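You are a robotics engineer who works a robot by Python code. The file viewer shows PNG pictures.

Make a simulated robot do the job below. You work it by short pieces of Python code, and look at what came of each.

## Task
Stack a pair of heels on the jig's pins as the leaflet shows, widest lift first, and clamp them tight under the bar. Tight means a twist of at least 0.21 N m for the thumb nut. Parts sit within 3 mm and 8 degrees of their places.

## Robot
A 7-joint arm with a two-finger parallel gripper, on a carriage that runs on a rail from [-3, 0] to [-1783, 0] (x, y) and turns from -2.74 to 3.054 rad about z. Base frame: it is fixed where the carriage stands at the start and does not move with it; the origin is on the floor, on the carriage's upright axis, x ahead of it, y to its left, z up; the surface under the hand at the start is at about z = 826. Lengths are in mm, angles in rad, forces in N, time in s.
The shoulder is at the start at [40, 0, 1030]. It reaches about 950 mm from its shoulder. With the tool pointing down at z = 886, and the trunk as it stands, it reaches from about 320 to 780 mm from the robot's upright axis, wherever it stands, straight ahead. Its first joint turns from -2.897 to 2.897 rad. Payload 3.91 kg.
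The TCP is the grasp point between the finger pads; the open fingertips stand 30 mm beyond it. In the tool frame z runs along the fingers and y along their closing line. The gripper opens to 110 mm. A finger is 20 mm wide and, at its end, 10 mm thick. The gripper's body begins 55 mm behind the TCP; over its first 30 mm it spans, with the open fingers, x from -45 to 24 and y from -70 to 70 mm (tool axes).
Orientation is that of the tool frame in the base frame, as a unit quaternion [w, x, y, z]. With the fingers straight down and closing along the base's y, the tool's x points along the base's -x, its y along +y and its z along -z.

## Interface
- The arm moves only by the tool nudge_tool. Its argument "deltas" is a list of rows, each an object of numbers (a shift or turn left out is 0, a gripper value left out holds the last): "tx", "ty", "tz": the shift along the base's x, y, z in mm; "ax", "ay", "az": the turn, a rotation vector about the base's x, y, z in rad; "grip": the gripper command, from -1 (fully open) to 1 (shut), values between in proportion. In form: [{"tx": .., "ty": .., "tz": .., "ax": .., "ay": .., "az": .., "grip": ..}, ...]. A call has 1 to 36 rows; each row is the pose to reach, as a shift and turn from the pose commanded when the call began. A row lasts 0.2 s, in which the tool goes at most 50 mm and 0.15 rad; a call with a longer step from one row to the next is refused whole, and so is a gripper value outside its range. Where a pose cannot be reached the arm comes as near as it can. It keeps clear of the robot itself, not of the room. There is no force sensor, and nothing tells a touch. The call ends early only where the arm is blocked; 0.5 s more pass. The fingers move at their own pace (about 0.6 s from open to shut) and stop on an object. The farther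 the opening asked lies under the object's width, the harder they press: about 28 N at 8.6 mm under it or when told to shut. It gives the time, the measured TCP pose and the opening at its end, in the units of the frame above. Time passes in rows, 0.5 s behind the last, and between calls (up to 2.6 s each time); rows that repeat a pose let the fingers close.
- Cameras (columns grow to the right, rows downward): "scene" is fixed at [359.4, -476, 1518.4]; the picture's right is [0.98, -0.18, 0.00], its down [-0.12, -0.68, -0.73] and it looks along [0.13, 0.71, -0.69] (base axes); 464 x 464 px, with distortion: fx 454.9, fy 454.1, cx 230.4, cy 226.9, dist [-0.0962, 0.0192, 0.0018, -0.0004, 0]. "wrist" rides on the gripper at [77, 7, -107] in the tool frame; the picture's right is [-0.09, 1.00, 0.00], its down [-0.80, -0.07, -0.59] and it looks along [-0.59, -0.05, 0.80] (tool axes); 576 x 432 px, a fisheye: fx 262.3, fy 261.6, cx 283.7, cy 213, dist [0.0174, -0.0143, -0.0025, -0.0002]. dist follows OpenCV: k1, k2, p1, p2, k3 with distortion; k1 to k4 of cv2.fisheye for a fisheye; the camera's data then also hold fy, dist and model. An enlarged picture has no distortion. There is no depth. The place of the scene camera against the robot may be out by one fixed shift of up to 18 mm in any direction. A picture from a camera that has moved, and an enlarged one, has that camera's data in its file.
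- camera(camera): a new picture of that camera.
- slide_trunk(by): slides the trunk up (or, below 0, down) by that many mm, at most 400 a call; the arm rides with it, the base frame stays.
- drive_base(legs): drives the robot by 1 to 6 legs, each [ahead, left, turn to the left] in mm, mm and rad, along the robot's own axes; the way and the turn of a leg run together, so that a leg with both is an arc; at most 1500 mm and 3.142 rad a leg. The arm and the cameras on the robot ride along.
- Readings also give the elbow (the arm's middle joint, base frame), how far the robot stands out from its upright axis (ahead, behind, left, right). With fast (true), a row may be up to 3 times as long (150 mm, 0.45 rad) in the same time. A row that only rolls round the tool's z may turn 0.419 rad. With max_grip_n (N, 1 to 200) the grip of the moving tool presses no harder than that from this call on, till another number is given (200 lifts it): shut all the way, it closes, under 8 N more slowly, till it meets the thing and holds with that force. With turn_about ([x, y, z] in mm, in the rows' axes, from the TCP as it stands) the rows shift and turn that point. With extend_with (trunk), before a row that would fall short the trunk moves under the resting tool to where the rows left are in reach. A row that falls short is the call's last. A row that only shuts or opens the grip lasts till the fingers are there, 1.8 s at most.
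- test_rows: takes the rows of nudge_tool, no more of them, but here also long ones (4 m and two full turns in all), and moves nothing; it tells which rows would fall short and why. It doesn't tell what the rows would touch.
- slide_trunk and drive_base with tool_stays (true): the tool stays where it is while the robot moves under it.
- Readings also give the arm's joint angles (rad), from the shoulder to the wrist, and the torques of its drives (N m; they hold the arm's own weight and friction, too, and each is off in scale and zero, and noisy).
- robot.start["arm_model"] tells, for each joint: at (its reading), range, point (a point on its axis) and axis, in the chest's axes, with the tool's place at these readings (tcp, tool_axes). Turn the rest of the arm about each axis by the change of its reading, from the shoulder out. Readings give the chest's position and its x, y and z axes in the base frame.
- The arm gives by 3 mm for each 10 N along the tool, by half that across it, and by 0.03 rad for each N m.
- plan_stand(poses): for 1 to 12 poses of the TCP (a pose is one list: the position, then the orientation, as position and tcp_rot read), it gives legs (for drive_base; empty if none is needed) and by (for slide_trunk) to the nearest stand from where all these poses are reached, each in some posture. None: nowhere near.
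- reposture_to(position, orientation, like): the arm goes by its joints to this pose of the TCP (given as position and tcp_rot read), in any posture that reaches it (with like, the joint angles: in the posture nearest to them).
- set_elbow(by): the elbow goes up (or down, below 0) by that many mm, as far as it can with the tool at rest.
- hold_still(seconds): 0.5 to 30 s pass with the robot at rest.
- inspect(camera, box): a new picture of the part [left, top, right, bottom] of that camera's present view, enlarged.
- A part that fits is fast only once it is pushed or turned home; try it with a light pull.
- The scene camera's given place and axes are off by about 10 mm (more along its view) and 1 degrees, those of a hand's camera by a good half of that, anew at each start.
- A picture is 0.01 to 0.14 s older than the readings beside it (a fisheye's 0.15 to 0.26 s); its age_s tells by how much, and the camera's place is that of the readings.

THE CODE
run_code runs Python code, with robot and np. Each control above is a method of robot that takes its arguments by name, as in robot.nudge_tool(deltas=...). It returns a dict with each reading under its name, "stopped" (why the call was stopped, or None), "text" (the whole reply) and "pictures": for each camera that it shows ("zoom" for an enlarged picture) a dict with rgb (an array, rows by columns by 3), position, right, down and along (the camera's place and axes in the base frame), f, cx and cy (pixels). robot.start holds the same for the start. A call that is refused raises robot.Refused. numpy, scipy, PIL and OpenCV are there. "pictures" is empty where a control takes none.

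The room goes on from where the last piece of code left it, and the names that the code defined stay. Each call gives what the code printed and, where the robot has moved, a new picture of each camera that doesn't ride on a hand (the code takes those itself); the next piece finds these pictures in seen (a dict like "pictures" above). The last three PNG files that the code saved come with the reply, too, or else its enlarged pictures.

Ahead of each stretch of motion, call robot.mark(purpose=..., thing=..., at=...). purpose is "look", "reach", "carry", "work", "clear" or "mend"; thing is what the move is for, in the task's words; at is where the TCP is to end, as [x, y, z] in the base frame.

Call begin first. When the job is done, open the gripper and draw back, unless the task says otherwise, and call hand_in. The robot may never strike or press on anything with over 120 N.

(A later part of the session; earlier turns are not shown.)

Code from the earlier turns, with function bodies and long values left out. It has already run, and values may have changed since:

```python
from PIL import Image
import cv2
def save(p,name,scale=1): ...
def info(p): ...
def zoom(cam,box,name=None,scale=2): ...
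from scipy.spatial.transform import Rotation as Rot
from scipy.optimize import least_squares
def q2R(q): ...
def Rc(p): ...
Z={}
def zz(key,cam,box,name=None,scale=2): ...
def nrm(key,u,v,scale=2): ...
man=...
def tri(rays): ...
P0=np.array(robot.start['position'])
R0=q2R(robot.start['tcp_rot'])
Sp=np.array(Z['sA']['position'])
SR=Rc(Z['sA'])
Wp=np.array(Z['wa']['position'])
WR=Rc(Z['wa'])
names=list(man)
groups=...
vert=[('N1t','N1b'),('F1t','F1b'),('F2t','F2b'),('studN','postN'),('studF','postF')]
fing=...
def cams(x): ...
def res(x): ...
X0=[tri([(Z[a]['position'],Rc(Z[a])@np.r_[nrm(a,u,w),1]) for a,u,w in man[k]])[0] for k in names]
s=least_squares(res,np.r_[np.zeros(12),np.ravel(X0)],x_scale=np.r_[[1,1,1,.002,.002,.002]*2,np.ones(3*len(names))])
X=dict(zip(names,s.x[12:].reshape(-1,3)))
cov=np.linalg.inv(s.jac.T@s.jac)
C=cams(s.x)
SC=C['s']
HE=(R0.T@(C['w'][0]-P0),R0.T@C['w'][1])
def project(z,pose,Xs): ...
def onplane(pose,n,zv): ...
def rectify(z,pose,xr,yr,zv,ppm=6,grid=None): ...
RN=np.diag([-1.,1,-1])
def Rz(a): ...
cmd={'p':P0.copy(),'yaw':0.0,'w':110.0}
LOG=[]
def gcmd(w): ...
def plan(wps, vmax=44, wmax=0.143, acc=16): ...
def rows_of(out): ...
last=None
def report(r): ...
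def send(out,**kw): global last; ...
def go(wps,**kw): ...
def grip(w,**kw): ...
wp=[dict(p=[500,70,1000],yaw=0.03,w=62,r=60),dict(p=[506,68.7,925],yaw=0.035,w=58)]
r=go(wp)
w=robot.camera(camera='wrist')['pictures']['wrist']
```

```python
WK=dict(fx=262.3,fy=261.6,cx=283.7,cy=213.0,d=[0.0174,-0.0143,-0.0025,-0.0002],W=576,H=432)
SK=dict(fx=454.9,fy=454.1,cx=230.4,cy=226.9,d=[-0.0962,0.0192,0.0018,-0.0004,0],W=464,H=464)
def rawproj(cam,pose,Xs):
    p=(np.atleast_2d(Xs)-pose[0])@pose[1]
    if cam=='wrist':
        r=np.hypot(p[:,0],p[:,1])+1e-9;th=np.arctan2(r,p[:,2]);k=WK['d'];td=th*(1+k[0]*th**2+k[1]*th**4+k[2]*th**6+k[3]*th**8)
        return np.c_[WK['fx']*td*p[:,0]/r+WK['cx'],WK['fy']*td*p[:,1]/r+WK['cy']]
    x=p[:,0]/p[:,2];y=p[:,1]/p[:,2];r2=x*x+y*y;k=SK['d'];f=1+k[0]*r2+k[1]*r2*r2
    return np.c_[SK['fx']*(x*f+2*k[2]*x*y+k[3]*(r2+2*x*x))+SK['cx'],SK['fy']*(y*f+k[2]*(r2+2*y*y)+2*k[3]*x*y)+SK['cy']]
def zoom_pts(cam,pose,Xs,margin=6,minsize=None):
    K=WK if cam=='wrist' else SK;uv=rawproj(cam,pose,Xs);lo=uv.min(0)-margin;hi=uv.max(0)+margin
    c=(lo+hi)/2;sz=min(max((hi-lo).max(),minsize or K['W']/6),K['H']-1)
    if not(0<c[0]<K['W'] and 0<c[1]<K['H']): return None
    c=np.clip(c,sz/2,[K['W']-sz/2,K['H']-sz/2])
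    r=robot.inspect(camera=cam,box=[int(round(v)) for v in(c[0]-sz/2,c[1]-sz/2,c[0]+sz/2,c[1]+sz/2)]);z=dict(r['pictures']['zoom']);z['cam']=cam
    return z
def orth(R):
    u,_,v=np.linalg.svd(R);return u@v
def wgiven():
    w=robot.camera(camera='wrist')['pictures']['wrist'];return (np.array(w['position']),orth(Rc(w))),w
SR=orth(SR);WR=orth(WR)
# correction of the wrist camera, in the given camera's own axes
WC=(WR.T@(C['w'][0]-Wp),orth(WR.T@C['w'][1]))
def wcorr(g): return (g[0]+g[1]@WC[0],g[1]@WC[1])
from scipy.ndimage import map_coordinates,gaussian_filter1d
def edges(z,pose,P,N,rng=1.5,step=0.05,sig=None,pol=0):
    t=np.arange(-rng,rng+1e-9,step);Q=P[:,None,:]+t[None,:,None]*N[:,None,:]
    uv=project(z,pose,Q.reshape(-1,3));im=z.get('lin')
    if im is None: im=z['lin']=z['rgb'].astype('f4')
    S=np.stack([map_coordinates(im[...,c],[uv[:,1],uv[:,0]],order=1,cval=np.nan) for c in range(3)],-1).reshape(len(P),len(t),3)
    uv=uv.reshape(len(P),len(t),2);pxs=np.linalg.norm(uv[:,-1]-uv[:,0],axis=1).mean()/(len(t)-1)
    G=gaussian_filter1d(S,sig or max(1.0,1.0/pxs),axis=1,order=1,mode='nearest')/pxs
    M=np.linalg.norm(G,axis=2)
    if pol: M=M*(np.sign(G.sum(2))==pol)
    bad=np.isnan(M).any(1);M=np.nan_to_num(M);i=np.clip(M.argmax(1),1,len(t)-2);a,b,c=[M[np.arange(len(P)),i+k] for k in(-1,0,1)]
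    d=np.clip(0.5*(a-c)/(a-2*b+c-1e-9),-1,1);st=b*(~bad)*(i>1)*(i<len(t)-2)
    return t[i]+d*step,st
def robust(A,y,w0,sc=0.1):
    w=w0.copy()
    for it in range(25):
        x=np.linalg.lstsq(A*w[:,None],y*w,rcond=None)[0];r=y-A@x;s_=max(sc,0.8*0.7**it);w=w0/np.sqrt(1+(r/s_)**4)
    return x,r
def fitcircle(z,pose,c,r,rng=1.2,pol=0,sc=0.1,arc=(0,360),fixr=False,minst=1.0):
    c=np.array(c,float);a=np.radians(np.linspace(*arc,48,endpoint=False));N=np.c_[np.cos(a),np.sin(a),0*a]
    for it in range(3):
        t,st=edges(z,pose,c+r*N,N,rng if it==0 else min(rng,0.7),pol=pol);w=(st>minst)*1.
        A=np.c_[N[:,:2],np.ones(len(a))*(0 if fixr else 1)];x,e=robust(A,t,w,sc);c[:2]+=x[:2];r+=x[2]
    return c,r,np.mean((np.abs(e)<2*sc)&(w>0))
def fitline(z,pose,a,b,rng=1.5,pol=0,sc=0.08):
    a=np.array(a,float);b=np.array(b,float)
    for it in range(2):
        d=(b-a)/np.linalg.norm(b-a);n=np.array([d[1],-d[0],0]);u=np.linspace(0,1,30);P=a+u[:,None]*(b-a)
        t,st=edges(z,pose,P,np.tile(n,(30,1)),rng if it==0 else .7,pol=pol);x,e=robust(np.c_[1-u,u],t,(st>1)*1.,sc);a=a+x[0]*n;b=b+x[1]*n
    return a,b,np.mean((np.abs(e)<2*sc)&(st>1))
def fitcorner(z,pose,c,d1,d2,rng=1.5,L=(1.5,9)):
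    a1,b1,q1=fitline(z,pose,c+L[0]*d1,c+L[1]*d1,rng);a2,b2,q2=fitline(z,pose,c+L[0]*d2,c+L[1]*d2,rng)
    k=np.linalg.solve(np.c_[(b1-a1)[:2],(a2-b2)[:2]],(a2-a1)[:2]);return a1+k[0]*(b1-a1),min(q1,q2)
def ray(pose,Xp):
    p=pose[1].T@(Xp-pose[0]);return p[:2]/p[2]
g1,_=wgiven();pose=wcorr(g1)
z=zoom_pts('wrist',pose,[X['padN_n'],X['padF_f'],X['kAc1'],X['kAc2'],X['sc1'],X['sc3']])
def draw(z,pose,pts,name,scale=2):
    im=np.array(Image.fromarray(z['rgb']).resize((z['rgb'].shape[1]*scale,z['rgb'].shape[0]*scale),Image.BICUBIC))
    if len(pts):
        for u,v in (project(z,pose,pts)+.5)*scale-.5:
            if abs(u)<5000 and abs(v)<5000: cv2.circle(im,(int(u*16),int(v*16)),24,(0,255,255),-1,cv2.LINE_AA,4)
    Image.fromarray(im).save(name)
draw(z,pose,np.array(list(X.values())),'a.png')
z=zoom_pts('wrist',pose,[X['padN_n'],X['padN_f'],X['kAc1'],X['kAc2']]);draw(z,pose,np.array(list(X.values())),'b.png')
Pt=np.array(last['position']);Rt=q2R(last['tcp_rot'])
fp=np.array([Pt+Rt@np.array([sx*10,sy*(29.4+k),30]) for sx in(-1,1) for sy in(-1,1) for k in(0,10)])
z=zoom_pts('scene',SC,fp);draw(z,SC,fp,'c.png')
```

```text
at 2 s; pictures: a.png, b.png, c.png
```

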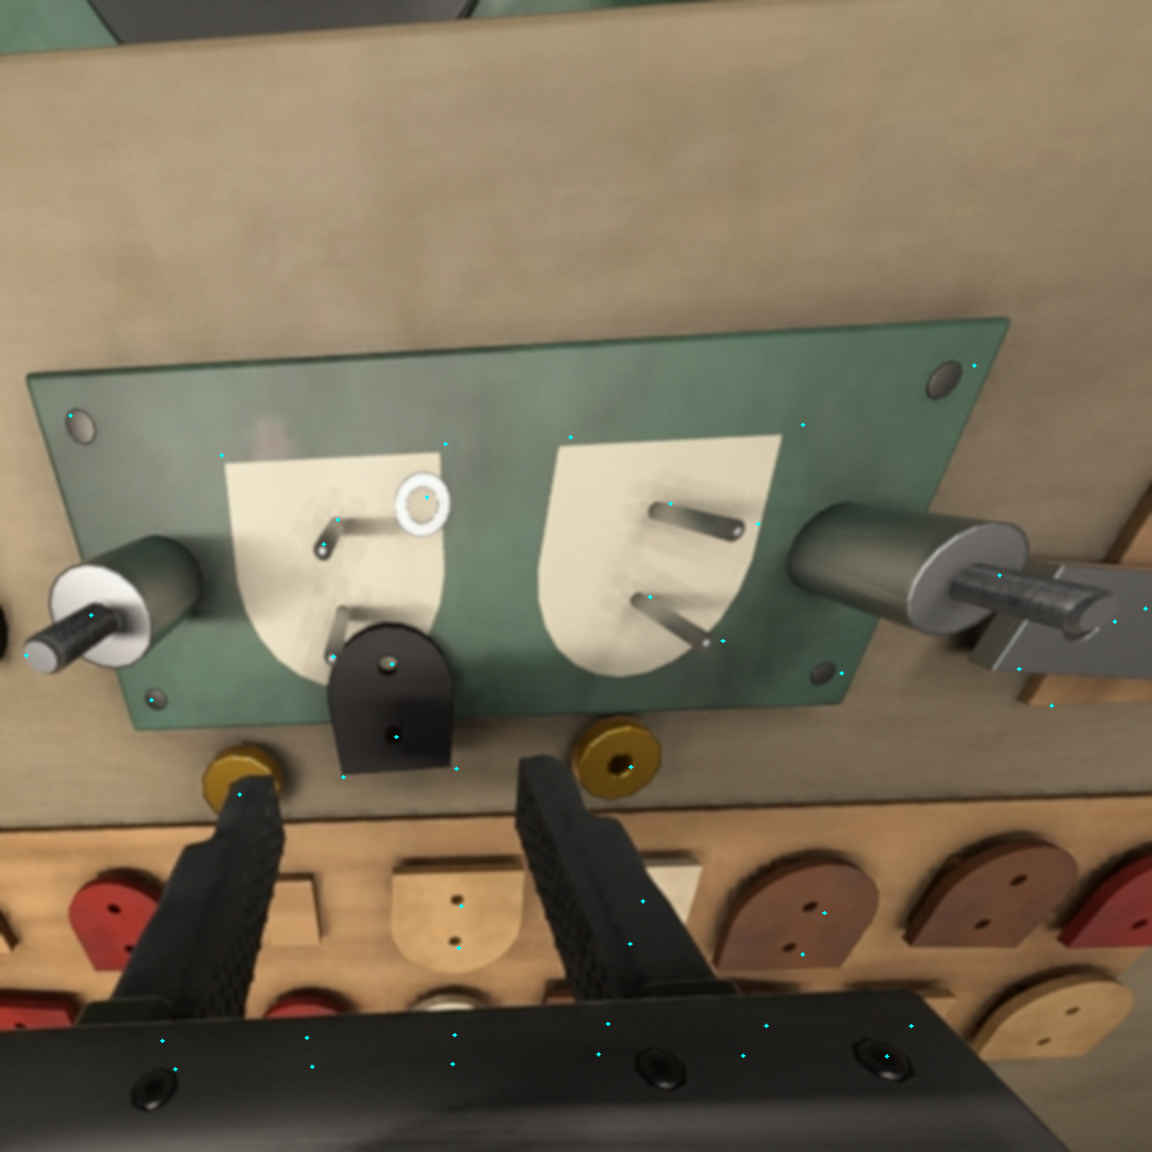

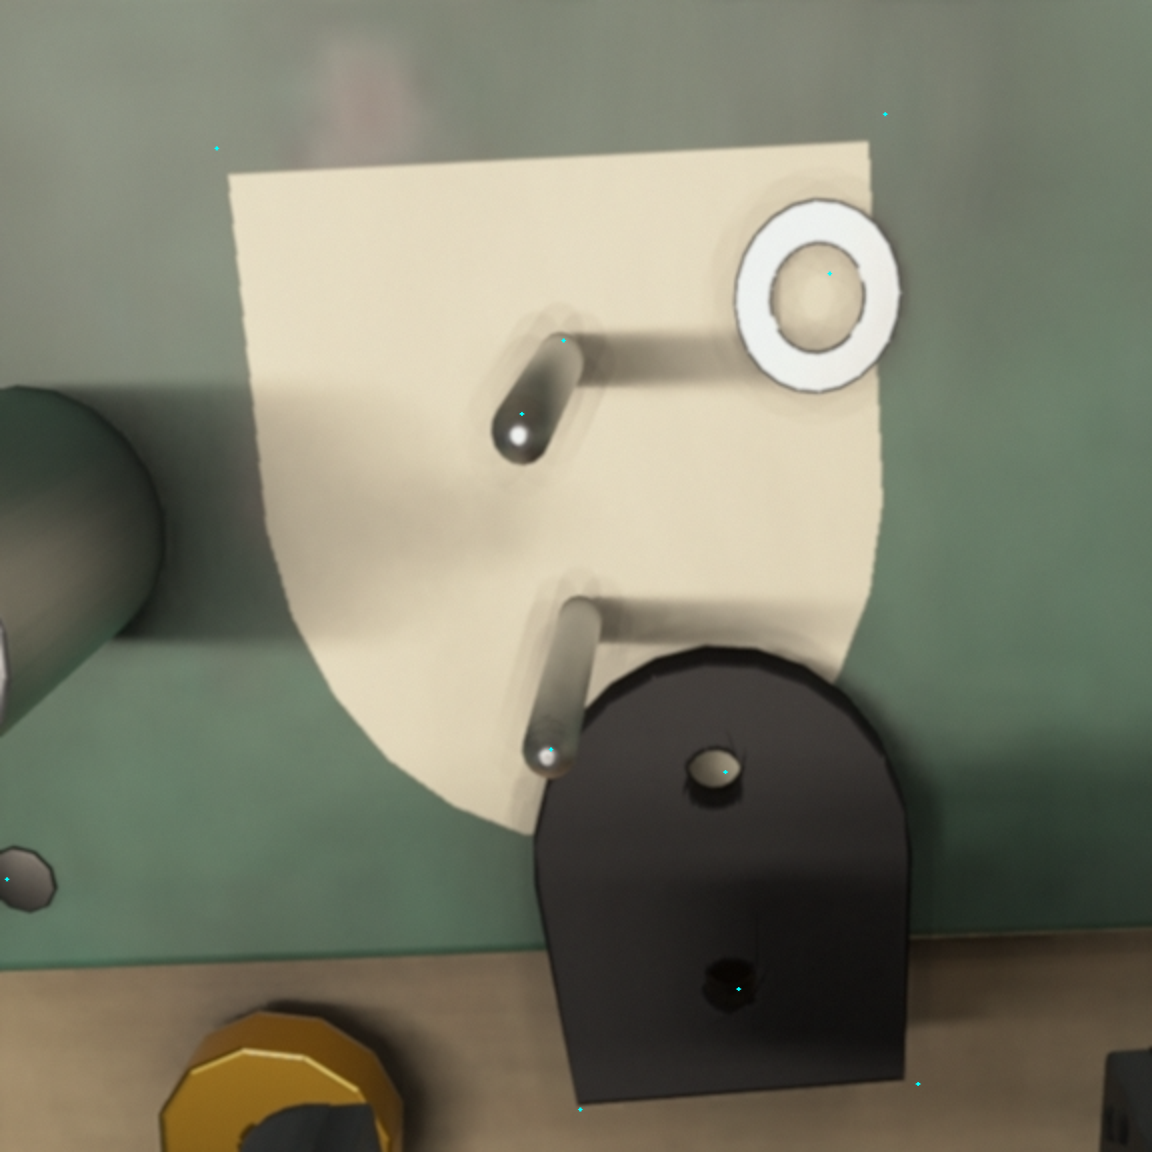

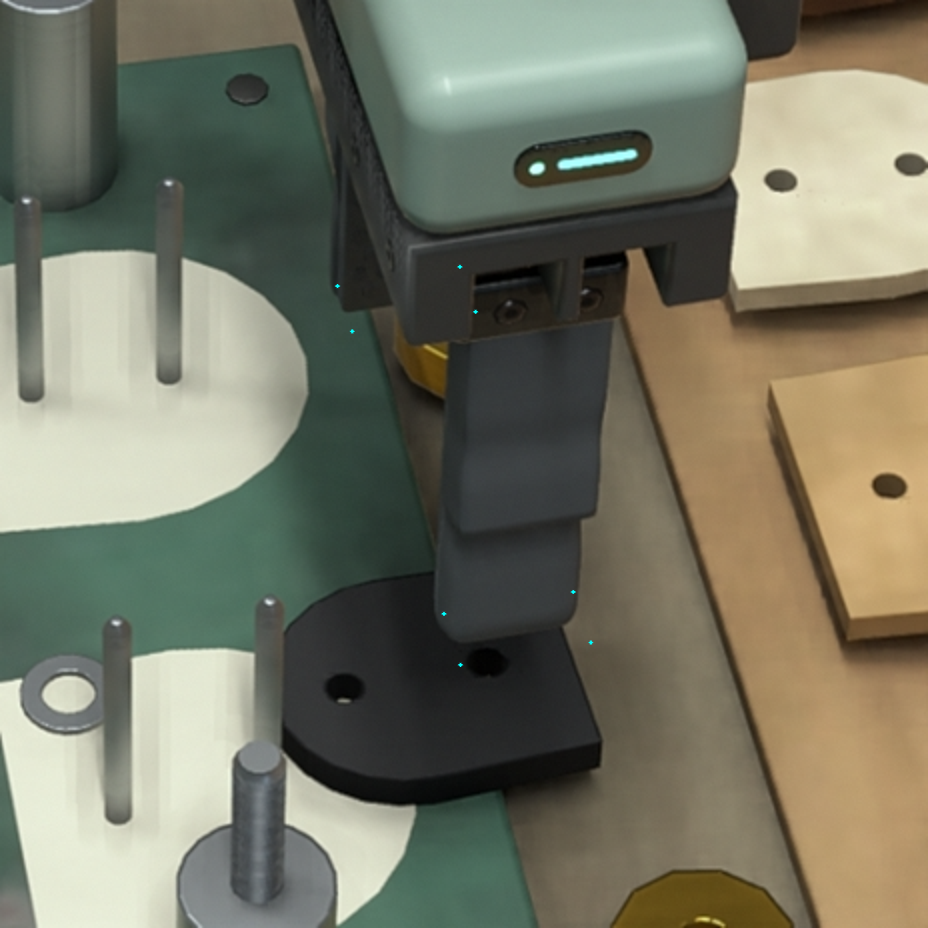

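```python
Z['w1a']=zoom_pts('wrist',pose,[X['padN_n'],X['padF_f'],X['kAc1'],X['kAc2'],X['sc1'],X['sc3']])
Z['w1b']=zoom_pts('wrist',pose,[X['padN_n'],X['padN_f'],X['kAc1'],X['kAc2']])
Z['s1']=zoom_pts('scene',SC,fp)
VIEWS={0:dict(g=(Wp,WR),tcp=(P0,R0),cmd=(P0.copy(),0.0)),1:dict(g=g1,tcp=(Pt,Rt),cmd=(cmd['p'].copy(),cmd['yaw']))}
OBS={}   # (view,name)->(n,sigma mm)
for k,v in man.items():
    for a,u,w in v: OBS[('s' if a[0]=='s' else 0,k)]=(nrm(a,u,w),0.3)
for k,(a,u,w) in dict(padN_n=('w1b',229,175),padN_f=('w1b',868,141),padF_n=('w1a',558,446),padF_f=('w1a',781,435),sc1=('w1a',80,426),sc2=('w1b',22,879),sc3=('w1a',944,380),sc4=('w1a',822,673),
    N1t=('w1b',521,432),N2t=('w1b',549,751),F1t=('w1a',734,529),washA=('w1b',817,296),kAc1=('w1b',904,1078),kAc2=('w1b',579,1103),studN=('w1a',41,656),postN=('w1a',100,615),postF=('w1a',968,577),nutF=('w1a',619,765),t1a=('w1a',457,900),t1b=('w1a',454,941),b1a=('w1a',810,907),b1b=('w1a',789,947)).items():
    OBS[(1,k)]=(nrm(a,u,w),0.3)
FW=[(nrm(a,u,w),np.array(pt,float),0.7) for a,u,w,pt,s_ in fing[:4]]+[(nrm('w1a',273,776),np.array([10,-29.4,30]),.7),(nrm('w1a',520,758),np.array([10,29.4,30]),.7)]
FS=[(0,nrm('sH',508,884),np.array([0,-62,29.5]),1.5),(0,nrm('sH',333,402),np.array([10,55,30]),1.5),(1,nrm('s1',514,637),np.array([0,-36.4,29.5]),1.5)]
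# given camera in the tool frame (mean)
def given_in_tool():
    t=np.array([v['tcp'][1].T@(v['g'][0]-v['tcp'][0]) for v in VIEWS.values()]);R=Rot.from_matrix([v['tcp'][1].T@v['g'][1] for v in VIEWS.values()]).mean().as_matrix();return t,R
print(given_in_tool()[0])
GT=np.array([77.3,6.9,-107.0])
state={'sc':np.r_[s.x[:6]],'wc':np.r_[WC[0],Rot.from_matrix(WC[1]).as_rotvec()],'v':{}}
from scipy.sparse import lil_matrix
def rv(v): return Rot.from_rotvec(v).as_matrix()
def BA(verbose=True,sp=0.6,sr=0.002):
    global SC,WC,X,HE,GR
    GR=given_in_tool()[1]
    vn=list(VIEWS);pn=[k for k in X if any(o[1]==k for o in OBS)];pi={k:i for i,k in enumerate(pn)};vi={k:i for i,k in enumerate(vn)};vi['s']=len(vn)
    ok=list(OBS);ov=np.array([vi[o[0]] for o in ok]);op=np.array([pi[o[1]] for o in ok]);on=np.array([OBS[o][0] for o in ok]);os_=np.array([OBS[o][1] for o in ok])
    gp=np.array([VIEWS[k]['g'][0] for k in vn]);gR=np.array([VIEWS[k]['g'][1] for k in vn]);tp=np.array([VIEWS[k]['tcp'][0] for k in vn]);tR=np.array([VIEWS[k]['tcp'][1] for k in vn])
    nv=len(vn);G=[[pi[k] for k in l if k in pi] for l in groups.values()];G=[g for g in G if len(g)>1];Vt=np.array([(pi[a],pi[b]) for a,b in vert if a in pi and b in pi])
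    def unpack(x):
        sc=(Sp+x[:3],rv(x[3:6])@SR);wc=(x[6:9],rv(x[9:12]));d=x[12:12+6*nv].reshape(-1,6)
        # true tool pose = reading + d
        Tp=tp+d[:,:3];TR=Rot.from_rotvec(d[:,3:]).as_matrix()@tR
        he=(GT+GR@wc[0],GR@wc[1]);return sc,wc,d,Tp,TR,he,x[12+6*nv:].reshape(-1,3)
    def f(x):
        sc,wc,d,Tp,TR,he,Pn=unpack(x)
        cp=np.vstack([Tp+TR@he[0],sc[0]]);cR=np.concatenate([TR@he[1],sc[1][None]])
        p=np.einsum('nji,nj->ni',cR[ov],Pn[op]-cp[ov]);dist=np.linalg.norm(p,axis=1)
        e=(p[:,:2]/p[:,2:]-on)*(p[:,2]**2/dist/os_)[:,None];e=e/(1+(e/2.5)**2)**.25
        r=[e.ravel()]
        for g in G: r.append((Pn[g,2]-Pn[g,2].mean())/0.1)
        r.append(((Pn[Vt[:,0]]-Pn[Vt[:,1]])[:,:2]/0.1).ravel())
        r.append((d[:,:3]/sp).ravel());r.append((d[:,3:]/sr).ravel())
        r.append(((Tp+TR@GT-gp)/sp).ravel());r.append((Rot.from_matrix(TR@GR@gR.transpose(0,2,1)).as_rotvec()/sr).ravel())
        for n,pt,s_ in FW: q=he[1].T@(pt-he[0]);r.append((q[:2]/q[2]-n)*q[2]/s_)
        for v,n,pt,s_ in FS: q=sc[1].T@(Tp[vi[v]]+TR[vi[v]]@pt-sc[0]);r.append((q[:2]/q[2]-n)*q[2]/s_)
        r+=[x[:3]/15,x[3:6]/0.017,x[6:9]/np.array([5,5,8]),x[9:12]/0.01]
        return np.concatenate(r)
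    x0=np.r_[state['sc'],state['wc'],np.ravel([state['v'].get(k,np.zeros(6)) for k in vn]),np.ravel([X[k] for k in pn])]
    s=least_squares(f,x0,x_scale=np.r_[[1,1,1,.002,.002,.002]*(2+nv),np.ones(3*len(pn))],max_nfev=25)
    sc,wc,d,Tp,TR,he,Pn=unpack(s.x);SC=sc;WC=wc;HE=he;state['sc']=s.x[:6];state['wc']=s.x[6:12]
    for i,k in enumerate(vn): state['v'][k]=d[i];VIEWS[k]['T']=(Tp[i],TR[i]);VIEWS[k]['pose']=(Tp[i]+TR[i]@he[0],TR[i]@he[1])
    for k in pn: X[k]=Pn[pi[k]].copy()
    if verbose:
        sd=np.sqrt(np.diag(np.linalg.pinv(s.jac.T@s.jac)))
        print('cost',round(s.cost,1),len(s.fun),'scene',s.x[:3],s.x[3:6]*57.3,'wrist',s.x[6:9],s.x[9:12]*57.3,'HE',he[0],'sd',sd[6:9],sd[12+6*nv:][:3])
        e=np.linalg.norm(s.fun[:2*len(ok)].reshape(-1,2),axis=1);print('big',[(ok[i],round(e[i],1)) for i in np.argsort(-e)[:6]],'rms',e.std())
        print('fingers',s.fun[-12-2*len(FW)-2*len(FS):-12])
        for k in vn[-8:]:
            v=VIEWS[k];print(k,'T-cmd',v['T'][0]-v['cmd'][0],Rot.from_matrix(v['T'][1]@(Rz(v['cmd'][1])@RN).T).as_rotvec()*1000,'T-read',state['v'][k][:3],'T-cam',v['T'][0]+v['T'][1]@GT-v['g'][0])
BA()
for k in ['padN_n','padN_f','padF_n','padF_f','N1t','N2t','F1t','F2t','studN','studF','postN','postF','washA','kA1','kA2','kAc1','kAc2','kB1','nutN','t1a','t1b','brd1','barA','barB']: print(k,X[k])
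```

```text
[[  78.61    6.94 -107.5 ]
 [  77.71    6.49 -107.11]]
cost 45.5 397 scene [ 5.24 -0.98  3.28] [-0.08 -1.31 -0.96] wrist [-4.57 -3.44  9.81] [ 0.59  0.   -0.42] HE [ 74.65   2.08 -97.07] sd [0.49 0.43 0.69] [0.65 0.58 0.99]
big [((1, 'postF'), np.float64(1.6)), ((1, 'postN'), np.float64(1.5)), ((0, 'barc1'), np.float64(1.5)), (('s', 'barc2'), np.float64(1.3)), ((1, 'F1t'), np.float64(1.3)), (('s', 'barc1'), np.float64(1.2))] rms 0.31416366607914004
fingers [ 0.29 -0.48  1.19  0.36 -1.25 -0.58 -1.54  0.98  0.77 -0.87 -1.64 -0.48 -0.19 -2.06 -0.17 -0.29 -0.65 -3.8 ]
0 T-cmd [-0.71  0.19 -0.29] [-0.63 -0.21 -1.46] T-read [-0.71  0.19 -0.29] T-cam [ 0.58  0.17 -0.81]
1 T-cmd [-1.05 -0.15 -0.3 ] [-1.02  0.07  0.75] T-read [-0.15 -0.35  0.6 ] T-cam [ 0.27 -0.01  0.5 ]
padN_n [433.85  23.91 828.41]
padN_f [434.03  83.52 828.42]
padF_n [434.07 116.13 828.42]
padF_f [434.23 175.8  828.4 ]
N1t [450.12  53.6  874.82]
N2t [474.21  53.54 874.83]
F1t [450.33 145.97 874.82]
F2t [474.54 145.93 874.82]
studN [461.78  -0.73 907.17]
studF [462.31 200.15 907.17]
postN [461.74  -0.75 877.39]
postF [462.28 200.16 877.39]
washA [445.82  78.64 829.6 ]
kA1 [489.42  67.53 834.55]
kA2 [513.5   68.25 835.43]
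kAc1 [526.62  88.86 834.87]
kAc2 [528.42  49.26 834.68]
kB1 [477.52 -76.93 823.02]
nutN [535.74  10.01 831.28]
t1a [588.39  92.77 836.56]
t1b [612.35  92.5  836.56]
brd1 [ 556.98 -165.76  820.92]
barA [484.46 275.9  839.84]
barB [503.65 476.2  839.83]
at 2 s; pictures: 044_zoom.png, 045_zoom.png, 046_zoom.png
```

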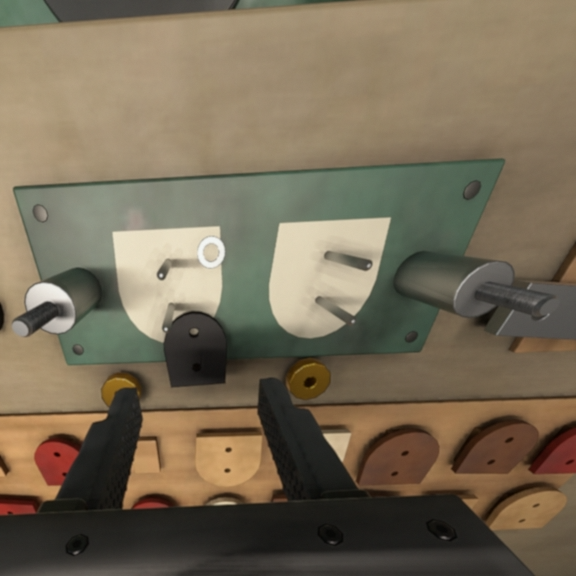

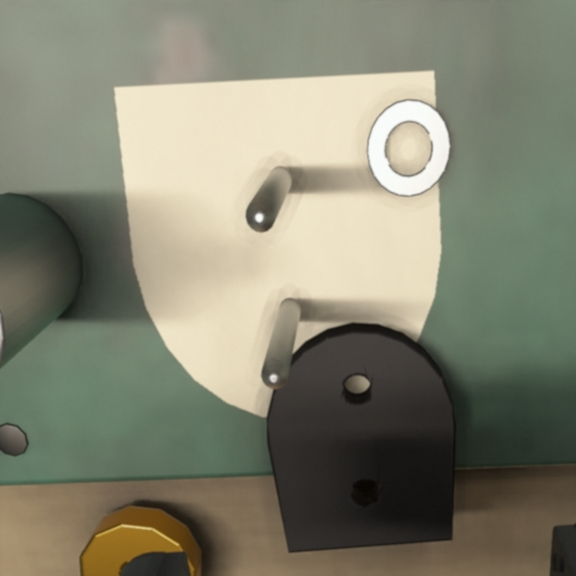

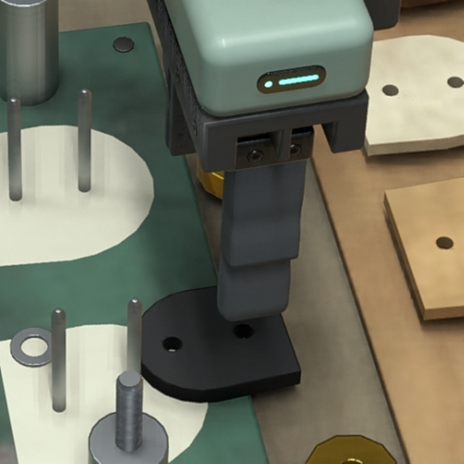

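```python
ex=np.array([1.,0,0]);ey=np.array([0,1.,0]);ez=np.array([0,0,1.])
zl=X['t1a'][2]
def addpt(k,key,u,v,zv): X[k]=onplane(SC,nrm(key,u,v),zv)
addpt('r1b','sD',249,179,zl);addpt('t2a','sD',447,138,zl);addpt('t2b','sD',531,127,zl);addpt('b4a','sD',207,345,zl);addpt('b4b','sD',299,337,zl)
addpt('r4a','sF',153,298,zl);addpt('r4b','sF',258,282,zl);addpt('r3a','sF',611,537,zl);addpt('r3b','sF',724,531,zl)
holes=[a+b for a in['t1','t2','t3','t4','c1','c2','b1','b2','b3','b4','r1','r2','r3','r4'] for b in 'ab']
groups['lift']=list(holes)
FEAT={k:('c',2.9,1) for k in holes}
FEAT.update({k:('c',3.9,0) for k in['sc1','sc2','sc3','sc4']})
FEAT.update(washA=('c',8.0,0),washB=('c',8.0,0),postN=('c',12,0),postF=('c',12,0),barA=('c',4.7,0),barB=('c',4.7,0))
sl=0.04
FEAT.update(padN_n=('k',ex-sl*ey,ey),padN_f=('k',ex+sl*ey,-ey),padF_n=('k',ex-sl*ey,ey),padF_f=('k',ex+sl*ey,-ey))
FEAT.update(kAc1=('k',-ex,-ey),kAc2=('k',-ex,ey))
def inside(z,pose,Xp,rad):
    if ((Xp-pose[0])@pose[1])[2]<20: return False
    uv=project(z,pose,Xp+rad*np.array([ex,ey,-ex,-ey]));return (uv>2).all() and (uv<z['rgb'].shape[0]-3).all()
def meas(k,z,pose,rng=1.5):
    F=FEAT[k]
    if F[0]=='c': c,r,q=fitcircle(z,pose,X[k],F[1],rng,pol=F[2]);return c,q,r
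    c,q=fitcorner(z,pose,X[k],F[1],F[2],rng,L=(1,4.5) if k=='padN_f' and 'washA' in FEAT else (1.5,10));return c,q,0
def measure_view(vid,zs,pose,ks,qmin=0.7,rng=1.5,show=True):
    out=[]
    for k in ks:
        c=[z for z in zs if z is not None and inside(z,pose,X[k],11 if FEAT[k][0]=='k' else FEAT[k][1]+2)]
        if not c: continue
        z=max(c,key=lambda z:z['f']);p,q,r=meas(k,z,pose,rng)
        good=q>=qmin and np.linalg.norm(p-X[k])<rng+.5 and (FEAT[k][0]=='k' or abs(r-FEAT[k][1])<0.35)
        if good: OBS[(vid,k)]=(ray(pose,p),0.08 if k in holes or k[:3]=='pad' else 0.12)
        out.append(f"{k}{'' if good else '(X)'} {(p-X[k])[0]:.2f},{(p-X[k])[1]:.2f} r{r:.2f} q{q:.1f}")
    if show: print(vid,' | '.join(out))
ZS={'s':[Z[k] for k in['sA','sB','sC','sD','sE','sF','sG']],0:[Z[k] for k in['wa','wb','wc','wd','we','wf','wg']]}
p1=VIEWS[1]['pose']
ZS[1]=[Z['w1b']]+[zoom_pts('wrist',p1,[X[k] for k in l],10) for l in(['padF_n','padF_f'],['sc1'],['sc2'],['sc3'],['sc4'],['postN'],['postF'],['t1a','t1b'],['b1a','b1b'],['b4a','b4b'],['r4a','r4b'],['r1a','t2a','t2b'])]
for it in range(2):
    measure_view('s',ZS['s'],SC,FEAT,show=it);measure_view(0,ZS[0],VIEWS[0]['pose'],FEAT,show=it);measure_view(1,ZS[1],VIEWS[1]['pose'],FEAT,show=it)
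    BA(verbose=it)
for k in ['padN_n','padN_f','padF_n','padF_f','N1t','N2t','F1t','F2t','studN','studF','postN','postF','washA','kAc1','kAc2','t1a','t1b']: print(k,X[k])
print([round(np.linalg.norm(X[h]-X[h[:2]+'b']),2) for h in holes[::2]])
save(Z['s1'],'a.png',1)
```

```text
s t1a -0.00,-0.01 r2.87 q1.0 | t1b 0.00,-0.00 r2.88 q1.0 | t2a -0.00,0.00 r2.86 q1.0 | t2b -0.01,-0.03 r2.86 q1.0 | t3a -0.01,0.00 r2.83 q1.0 | t3b -0.02,-0.01 r2.86 q1.0 | t4a 0.09,0.07 r2.88 q1.0 | t4b 0.10,0.07 r2.88 q1.0 | c1a -0.03,-0.03 r2.85 q1.0 | c1b -0.01,0.01 r2.86 q1.0 | c2a -0.02,-0.03 r2.87 q1.0 | c2b -0.02,-0.01 r2.87 q1.0 | b1a 0.01,0.03 r2.91 q1.0 | b1b -0.04,-0.01 r2.93 q1.0 | b2a -0.00,-0.01 r2.90 q1.0 | b2b -0.02,0.00 r2.93 q1.0 | b3a -0.01,-0.02 r2.89 q1.0 | b3b -0.02,-0.05 r2.92 q1.0 | b4a 0.01,0.03 r2.90 q1.0 | b4b -0.01,0.03 r2.91 q1.0 | r1a 0.02,0.04 r2.91 q1.0 | r1b -0.01,0.01 r2.89 q1.0 | r2a 0.01,0.00 r2.92 q0.9 | r2b -0.01,-0.00 r2.94 q0.9 | r3a 0.00,0.00 r2.95 q0.9 | r3b -0.00,0.00 r2.94 q0.8 | r4a -0.02,-0.03 r2.97 q1.0 | r4b 0.00,0.01 r2.85 q0.8 | sc1(X) 0.20,0.50 r3.75 q0.6 | sc2 -0.11,-0.06 r4.06 q1.0 | sc3 0.06,-0.09 r4.08 q0.9 | sc4 -0.02,-0.13 r4.05 q0.8 | washA(X) 0.36,-0.47 r8.47 q0.7 | washB 0.07,-0.00 r8.14 q0.8 | postN 0.06,0.08 r11.94 q0.8 | postF -0.02,-0.12 r12.01 q0.7 | barA 0.06,0.05 r4.90 q1.0 | barB 0.06,0.18 r4.89 q0.8 | padN_n -0.04,0.00 r0.00 q1.0 | padN_f -0.03,0.02 r0.00 q1.0 | padF_n -0.03,-0.00 r0.00 q1.0 | padF_f 0.00,0.01 r0.00 q1.0 | kAc1 0.07,0.04 r0.00 q1.0 | kAc2 0.05,0.02 r0.00 q1.0
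0 t1a 0.02,0.02 r2.76 q1.0 | t1b 0.01,-0.00 r2.74 q1.0 | t2a(X) 1.04,-0.37 r4.35 q0.3 | t2b(X) 0.00,0.00 r2.90 q0.0 | t3a 0.01,0.00 r2.73 q1.0 | t3b 0.04,0.01 r2.73 q1.0 | t4a -0.10,-0.01 r2.59 q1.0 | t4b -0.13,-0.01 r2.57 q1.0 | c1a 0.04,0.01 r2.74 q1.0 | c1b 0.02,-0.00 r2.73 q1.0 | c2a 0.01,0.01 r2.66 q1.0 | c2b 0.02,0.00 r2.62 q1.0 | b1a -0.02,-0.00 r2.91 q0.8 | b1b 0.06,0.02 r2.82 q1.0 | b2a 0.00,0.00 r2.77 q1.0 | b2b 0.02,-0.00 r2.74 q1.0 | b3a 0.02,0.01 r2.77 q1.0 | b3b 0.01,0.02 r2.75 q1.0 | b4a(X) 0.78,0.20 r3.32 q0.1 | b4b(X) 0.48,1.72 r4.21 q0.4 | r1a -0.01,-0.03 r2.81 q1.0 | r1b(X) -0.33,0.37 r2.43 q0.6 | r3a(X) -1.03,-1.09 r2.41 q0.3 | r3b(X) 0.81,0.77 r4.69 q0.1 | r4a(X) 0.55,1.02 r3.67 q0.4 | r4b(X) 0.29,0.20 r2.37 q0.5 | sc1(X) 0.10,-0.27 r3.70 q0.6 | sc2(X) 0.20,-0.14 r3.68 q0.6 | sc3 -0.06,-0.03 r4.11 q1.0 | sc4(X) 0.38,0.22 r3.65 q0.6 | washA(X) 0.10,0.01 r7.65 q1.0 | washB(X) -0.12,-0.10 r7.62 q1.0 | postN(X) 0.01,0.27 r11.39 q0.9 | postF(X) -0.17,-0.12 r11.44 q0.9 | barA 0.01,0.02 r4.79 q1.0 | barB -0.11,-0.26 r4.63 q1.0 | padN_n 0.03,-0.04 r0.00 q1.0 | padN_f 0.03,-0.05 r0.00 q1.0 | padF_n 0.03,-0.00 r0.00 q1.0 | padF_f -0.03,0.05 r0.00 q1.0 | kAc1(X) 0.02,1.06 r0.00 q0.4 | kAc2 -0.02,-0.03 r0.00 q1.0
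1 t1a -0.03,-0.01 r2.91 q1.0 | t1b -0.02,0.00 r2.90 q1.0 | t2a 0.02,0.02 r2.77 q1.0 | t2b 0.08,0.08 r2.77 q1.0 | t3a(X) -1.04,1.28 r3.19 q0.0 | t3b(X) 0.29,-1.18 r3.72 q0.4 | t4a(X) 0.57,-0.53 r2.82 q0.2 | t4b(X) -4.28,-2.64 r4.25 q0.0 | c1a(X) 0.33,0.25 r3.31 q0.0 | c1b(X) 0.00,0.00 r2.90 q0.0 | c2a(X) 0.65,-3.59 r2.98 q0.0 | c2b(X) 0.20,-0.06 r3.58 q0.0 | b1a -0.01,-0.02 r2.92 q1.0 | b1b -0.04,-0.04 r2.91 q1.0 | b2a(X) 2.46,-1.03 r4.67 q0.0 | b2b(X) 0.00,0.00 r2.90 q0.0 | b3a(X) 0.22,-0.86 r2.56 q0.0 | b3b(X) 0.00,0.00 r2.90 q0.0 | b4a -0.05,-0.06 r2.86 q1.0 | b4b 0.02,-0.02 r2.91 q1.0 | r1a -0.07,-0.01 r2.83 q1.0 | r1b 0.03,0.00 r2.83 q1.0 | r3a(X) 0.01,0.05 r2.79 q0.7 | r3b(X) 5.02,-0.43 r-1.20 q0.1 | r4a 0.02,0.02 r2.88 q1.0 | r4b(X) -0.05,-0.11 r2.84 q0.6 | sc1 0.00,-0.08 r3.72 q0.9 | sc2 0.17,-0.03 r3.76 q0.8 | sc3 0.04,0.21 r3.78 q0.8 | sc4 -0.06,-0.15 r4.03 q0.9 | washA 0.03,0.03 r7.72 q1.0 | washB -0.09,-0.10 r8.09 q0.9 | postN(X) -0.07,0.28 r11.34 q0.9 | postF 0.05,0.09 r11.89 q0.9 | barA(X) -0.19,-0.05 r5.07 q0.5 | padN_n 0.01,0.04 r0.00 q1.0 | padF_n -0.01,0.00 r0.00 q1.0 | padF_f 0.02,-0.10 r0.00 q1.0
cost 53.7 440 scene [ 6.03 -1.89  3.6 ] [-0.07 -1.29 -0.9 ] wrist [-4.46 -3.41  9.66] [ 0.59 -0.02 -0.5 ] HE [ 74.71   2.19 -97.2 ] sd [0.45 0.35 0.68] [0.59 0.49 0.92]
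big [((1, 'postN'), np.float64(2.2)), ((0, 'barc1'), np.float64(1.6)), ((1, 'F1t'), np.float64(1.5)), (('s', 'barc1'), np.float64(1.3)), (('s', 'barc2'), np.float64(1.3)), ((1, 'sc2'), np.float64(1.2))] rms 0.36542993119532147
fingers [ 0.35 -0.58  1.23  0.23 -1.34 -0.46 -1.65  1.08  0.79 -0.92 -1.7  -0.41 -0.23 -2.17 -0.14 -0.38 -0.87 -3.95]
0 T-cmd [-0.58  0.24 -0.3 ] [-0.05  0.21 -1.13] T-read [-0.58  0.24 -0.3 ] T-cam [ 0.76  0.14 -0.78]
1 T-cmd [-1.18 -0.2  -0.29] [-1.63 -0.37  0.53] T-read [-0.28 -0.4   0.61] T-cam [0.09 0.02 0.47]
padN_n [433.69  23.63 828.22]
padN_f [433.8   83.31 828.25]
padF_n [433.86 115.98 828.22]
padF_f [433.94 175.81 828.17]
N1t [450.17  53.43 874.51]
N2t [474.3   53.41 874.51]
F1t [450.3  145.93 874.51]
F2t [474.56 145.89 874.51]
studN [461.93  -0.85 906.97]
studF [462.31 200.07 906.97]
postN [461.91  -0.85 877.65]
postF [462.28 200.07 877.6 ]
washA [445.94  78.59 829.16]
kAc1 [526.8   88.87 834.77]
kAc2 [528.7   49.09 834.75]
t1a [588.63  92.85 836.04]
t1b [612.71  92.78 836.05]
[np.float64(24.08), np.float64(24.06), np.float64(24.06), np.float64(24.09), np.float64(24.05), np.float64(24.08), np.float64(24.12), np.float64(24.06), np.float64(24.07), np.float64(24.09), np.float64(24.09), np.float64(24.09), np.float64(24.09), np.float64(24.11)]
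at 2 s; pictures: a.png
```

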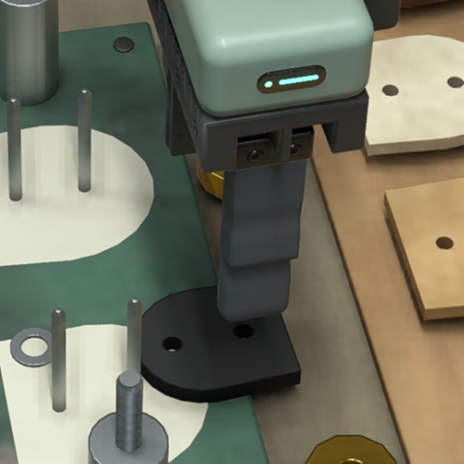

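```python
def rect_plane(z,pose,o,u,v,ur,vr,ppm=10,grid=5,gamma=1):
    us=np.arange(ur[0],ur[1],1/ppm);vs=np.arange(vr[0],vr[1],1/ppm);gu,gv=np.meshgrid(us,vs)
    P=np.array(o)+gu.reshape(-1,1)*np.array(u)+gv.reshape(-1,1)*np.array(v);uv=project(z,pose,P)
    im=cv2.remap(z['rgb'],uv[:,0].reshape(gu.shape).astype('f4'),uv[:,1].reshape(gu.shape).astype('f4'),cv2.INTER_CUBIC)
    im=(255*(im/255.)**gamma).astype('u1')
    if grid:
        for a in np.arange(np.ceil(ur[0]/grid)*grid,ur[1],grid):
            cv2.putText(im,str(int(a)),(int((a-ur[0])*ppm),12),0,.35,(0,255,255))
            for b in np.arange(np.ceil(vr[0]/grid)*grid,vr[1],grid): cv2.circle(im,(int(round((a-ur[0])*ppm)),int(round((b-vr[0])*ppm))),1,(0,255,255),-1)
        for b in np.arange(np.ceil(vr[0]/grid)*grid,vr[1],grid): cv2.putText(im,str(int(b)),(0,int((b-vr[0])*ppm)),0,.35,(0,255,255))
    return im
a=rect_plane(Z['wf'],HE,[10,0,0],ey,ez,(-85,-45),(-45,40),10,5,.55);b=rect_plane(Z['wg'],HE,[10,0,0],ey,ez,(45,85),(-45,40),10,5,.55)
Image.fromarray(np.hstack([a,b])).save('a.png')
a=rect_plane(Z['wf'],HE,[0,-55,0],ex,ez,(-20,20),(-45,40),10,5,.5);b=rect_plane(Z['wg'],HE,[0,55,0],ex,ez,(-20,20),(-45,40),10,5,.5)
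Image.fromarray(np.hstack([a,b])).save('b.png')
def intool(pose,T): return (T[1].T@(pose[0]-T[0]),T[1].T@pose[1])
a=rect_plane(Z['sH'],intool(SC,VIEWS[0]['T']),[0,-65,0],ex,ez,(-20,20),(-45,40),10,5,.7);b=rect_plane(Z['s1'],intool(SC,VIEWS[1]['T']),[0,-39.2,0],ex,ez,(-20,20),(-45,40),10,5,.7)
Image.fromarray(np.hstack([a,b])).save('c.png')
```

```text
at 2 s; pictures: a.png, b.png, c.png
```

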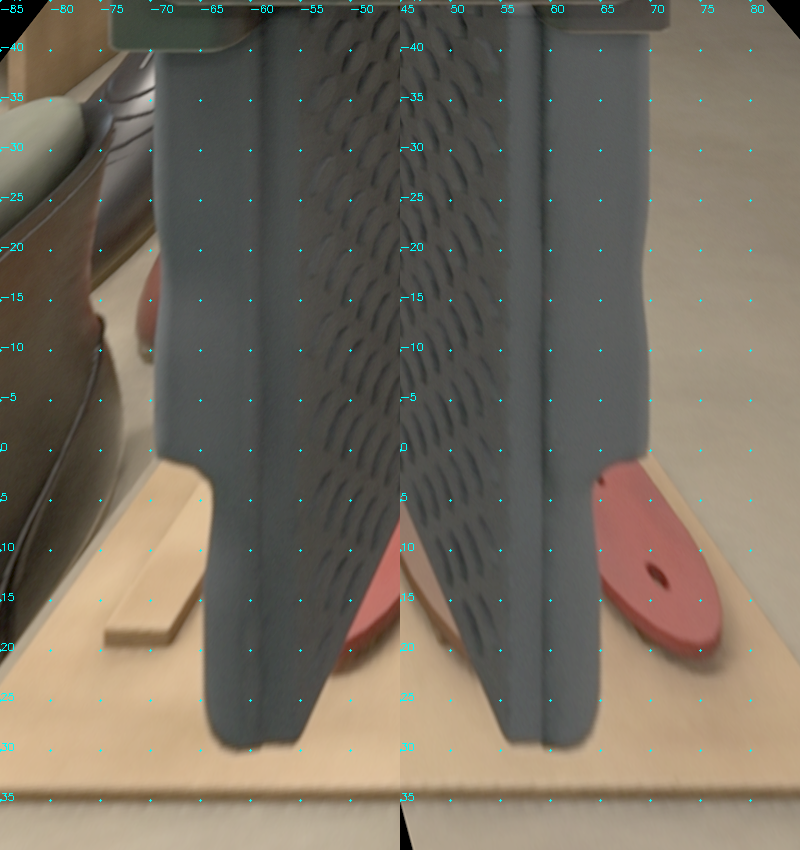

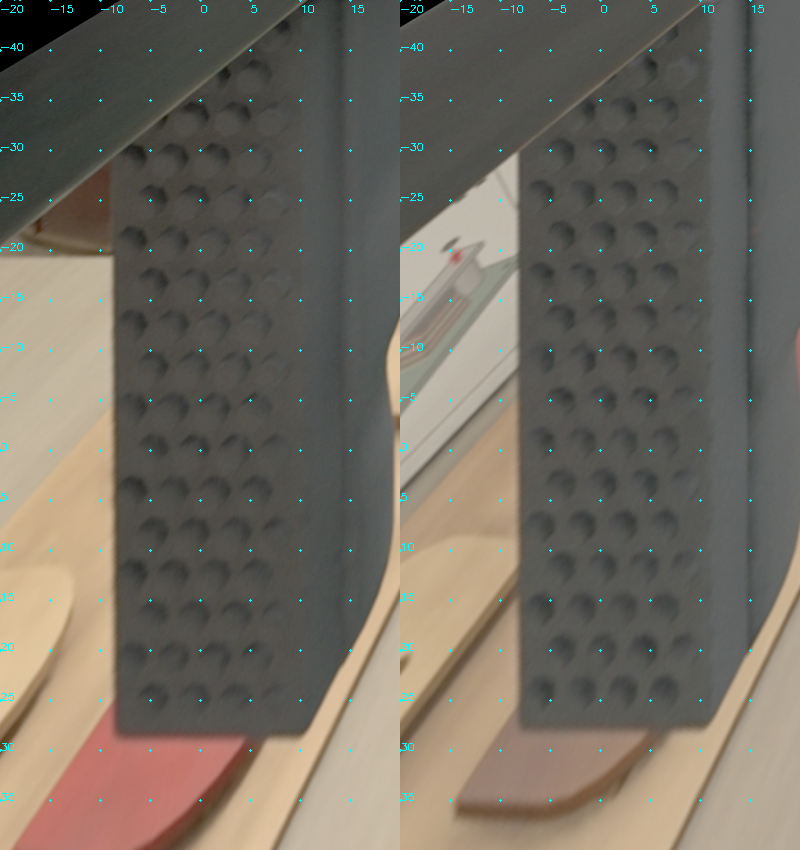

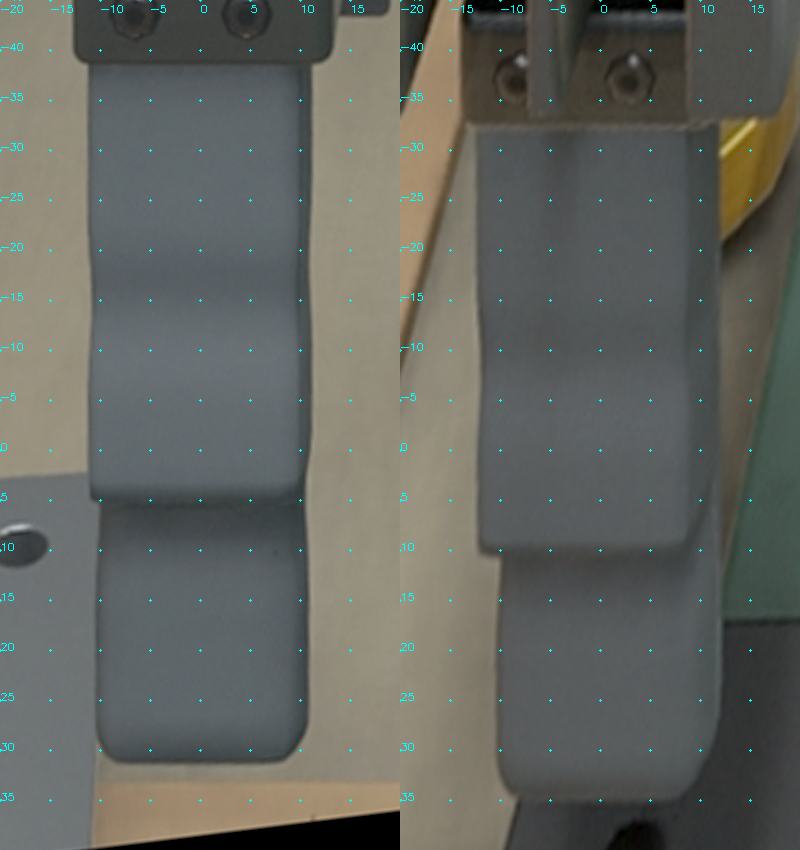

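```python
def newview():
    vid=max(VIEWS)+1;g,w=wgiven();T=(np.array(last['position']),q2R(last['tcp_rot']))
    VIEWS[vid]=dict(g=g,tcp=T,cmd=(cmd['p'].copy(),cmd['yaw']),open=last['opening'],raw=w)
    Tp=(T[0]+g[0]-T[1]@GT)/2;TR=Rot.from_matrix([T[1],g[1]@GR.T]).mean().as_matrix()
    VIEWS[vid]['T']=(Tp,TR);VIEWS[vid]['pose']=(Tp+TR@HE[0],TR@HE[1]);return vid
def tips(T,op): return np.array([T[0]+T[1]@np.array([sx*10,sy*(op/2+k),30]) for sx in(-1,1) for sy in(-1,1) for k in(0,10)])
robot.mark(purpose='reach',thing='black lift lying on the jig',at=[507.8,68.2,863.5])
r=go([dict(p=[507.8,68.2,880],yaw=0.047,w=54,r=8),dict(p=[507.8,68.2,863.5],v=8)])
v=newview();V=VIEWS[v];fp=tips(V['T'],V['open'])
Z['s2']=z=zoom_pts('scene',SC,fp);draw(z,SC,fp,'a.png')
Z['w2']=z=zoom_pts('wrist',V['pose'],fp,12);draw(z,V['pose'],np.vstack([fp,list(X.values())]),'b.png')
save(V['raw'],'c.png',2)
```

```text
t 3.6 cmd [507.8  68.2 863.5] 0.047 | err [-1.2 -0.6 -0.4] mrad [-2.  2. -1.] open 54.0 stop None
   q [-0.175, 0.543, -0.035, 1.967, 0.028, 0.635, 0.075] tq [0.72, -16.91, 0.45, -6.94, 0.07, 0.05, 0.05] chest [0.3, 0.4, 1029.8]
at 4 s; pictures: scene, a.png, b.png, c.png
```

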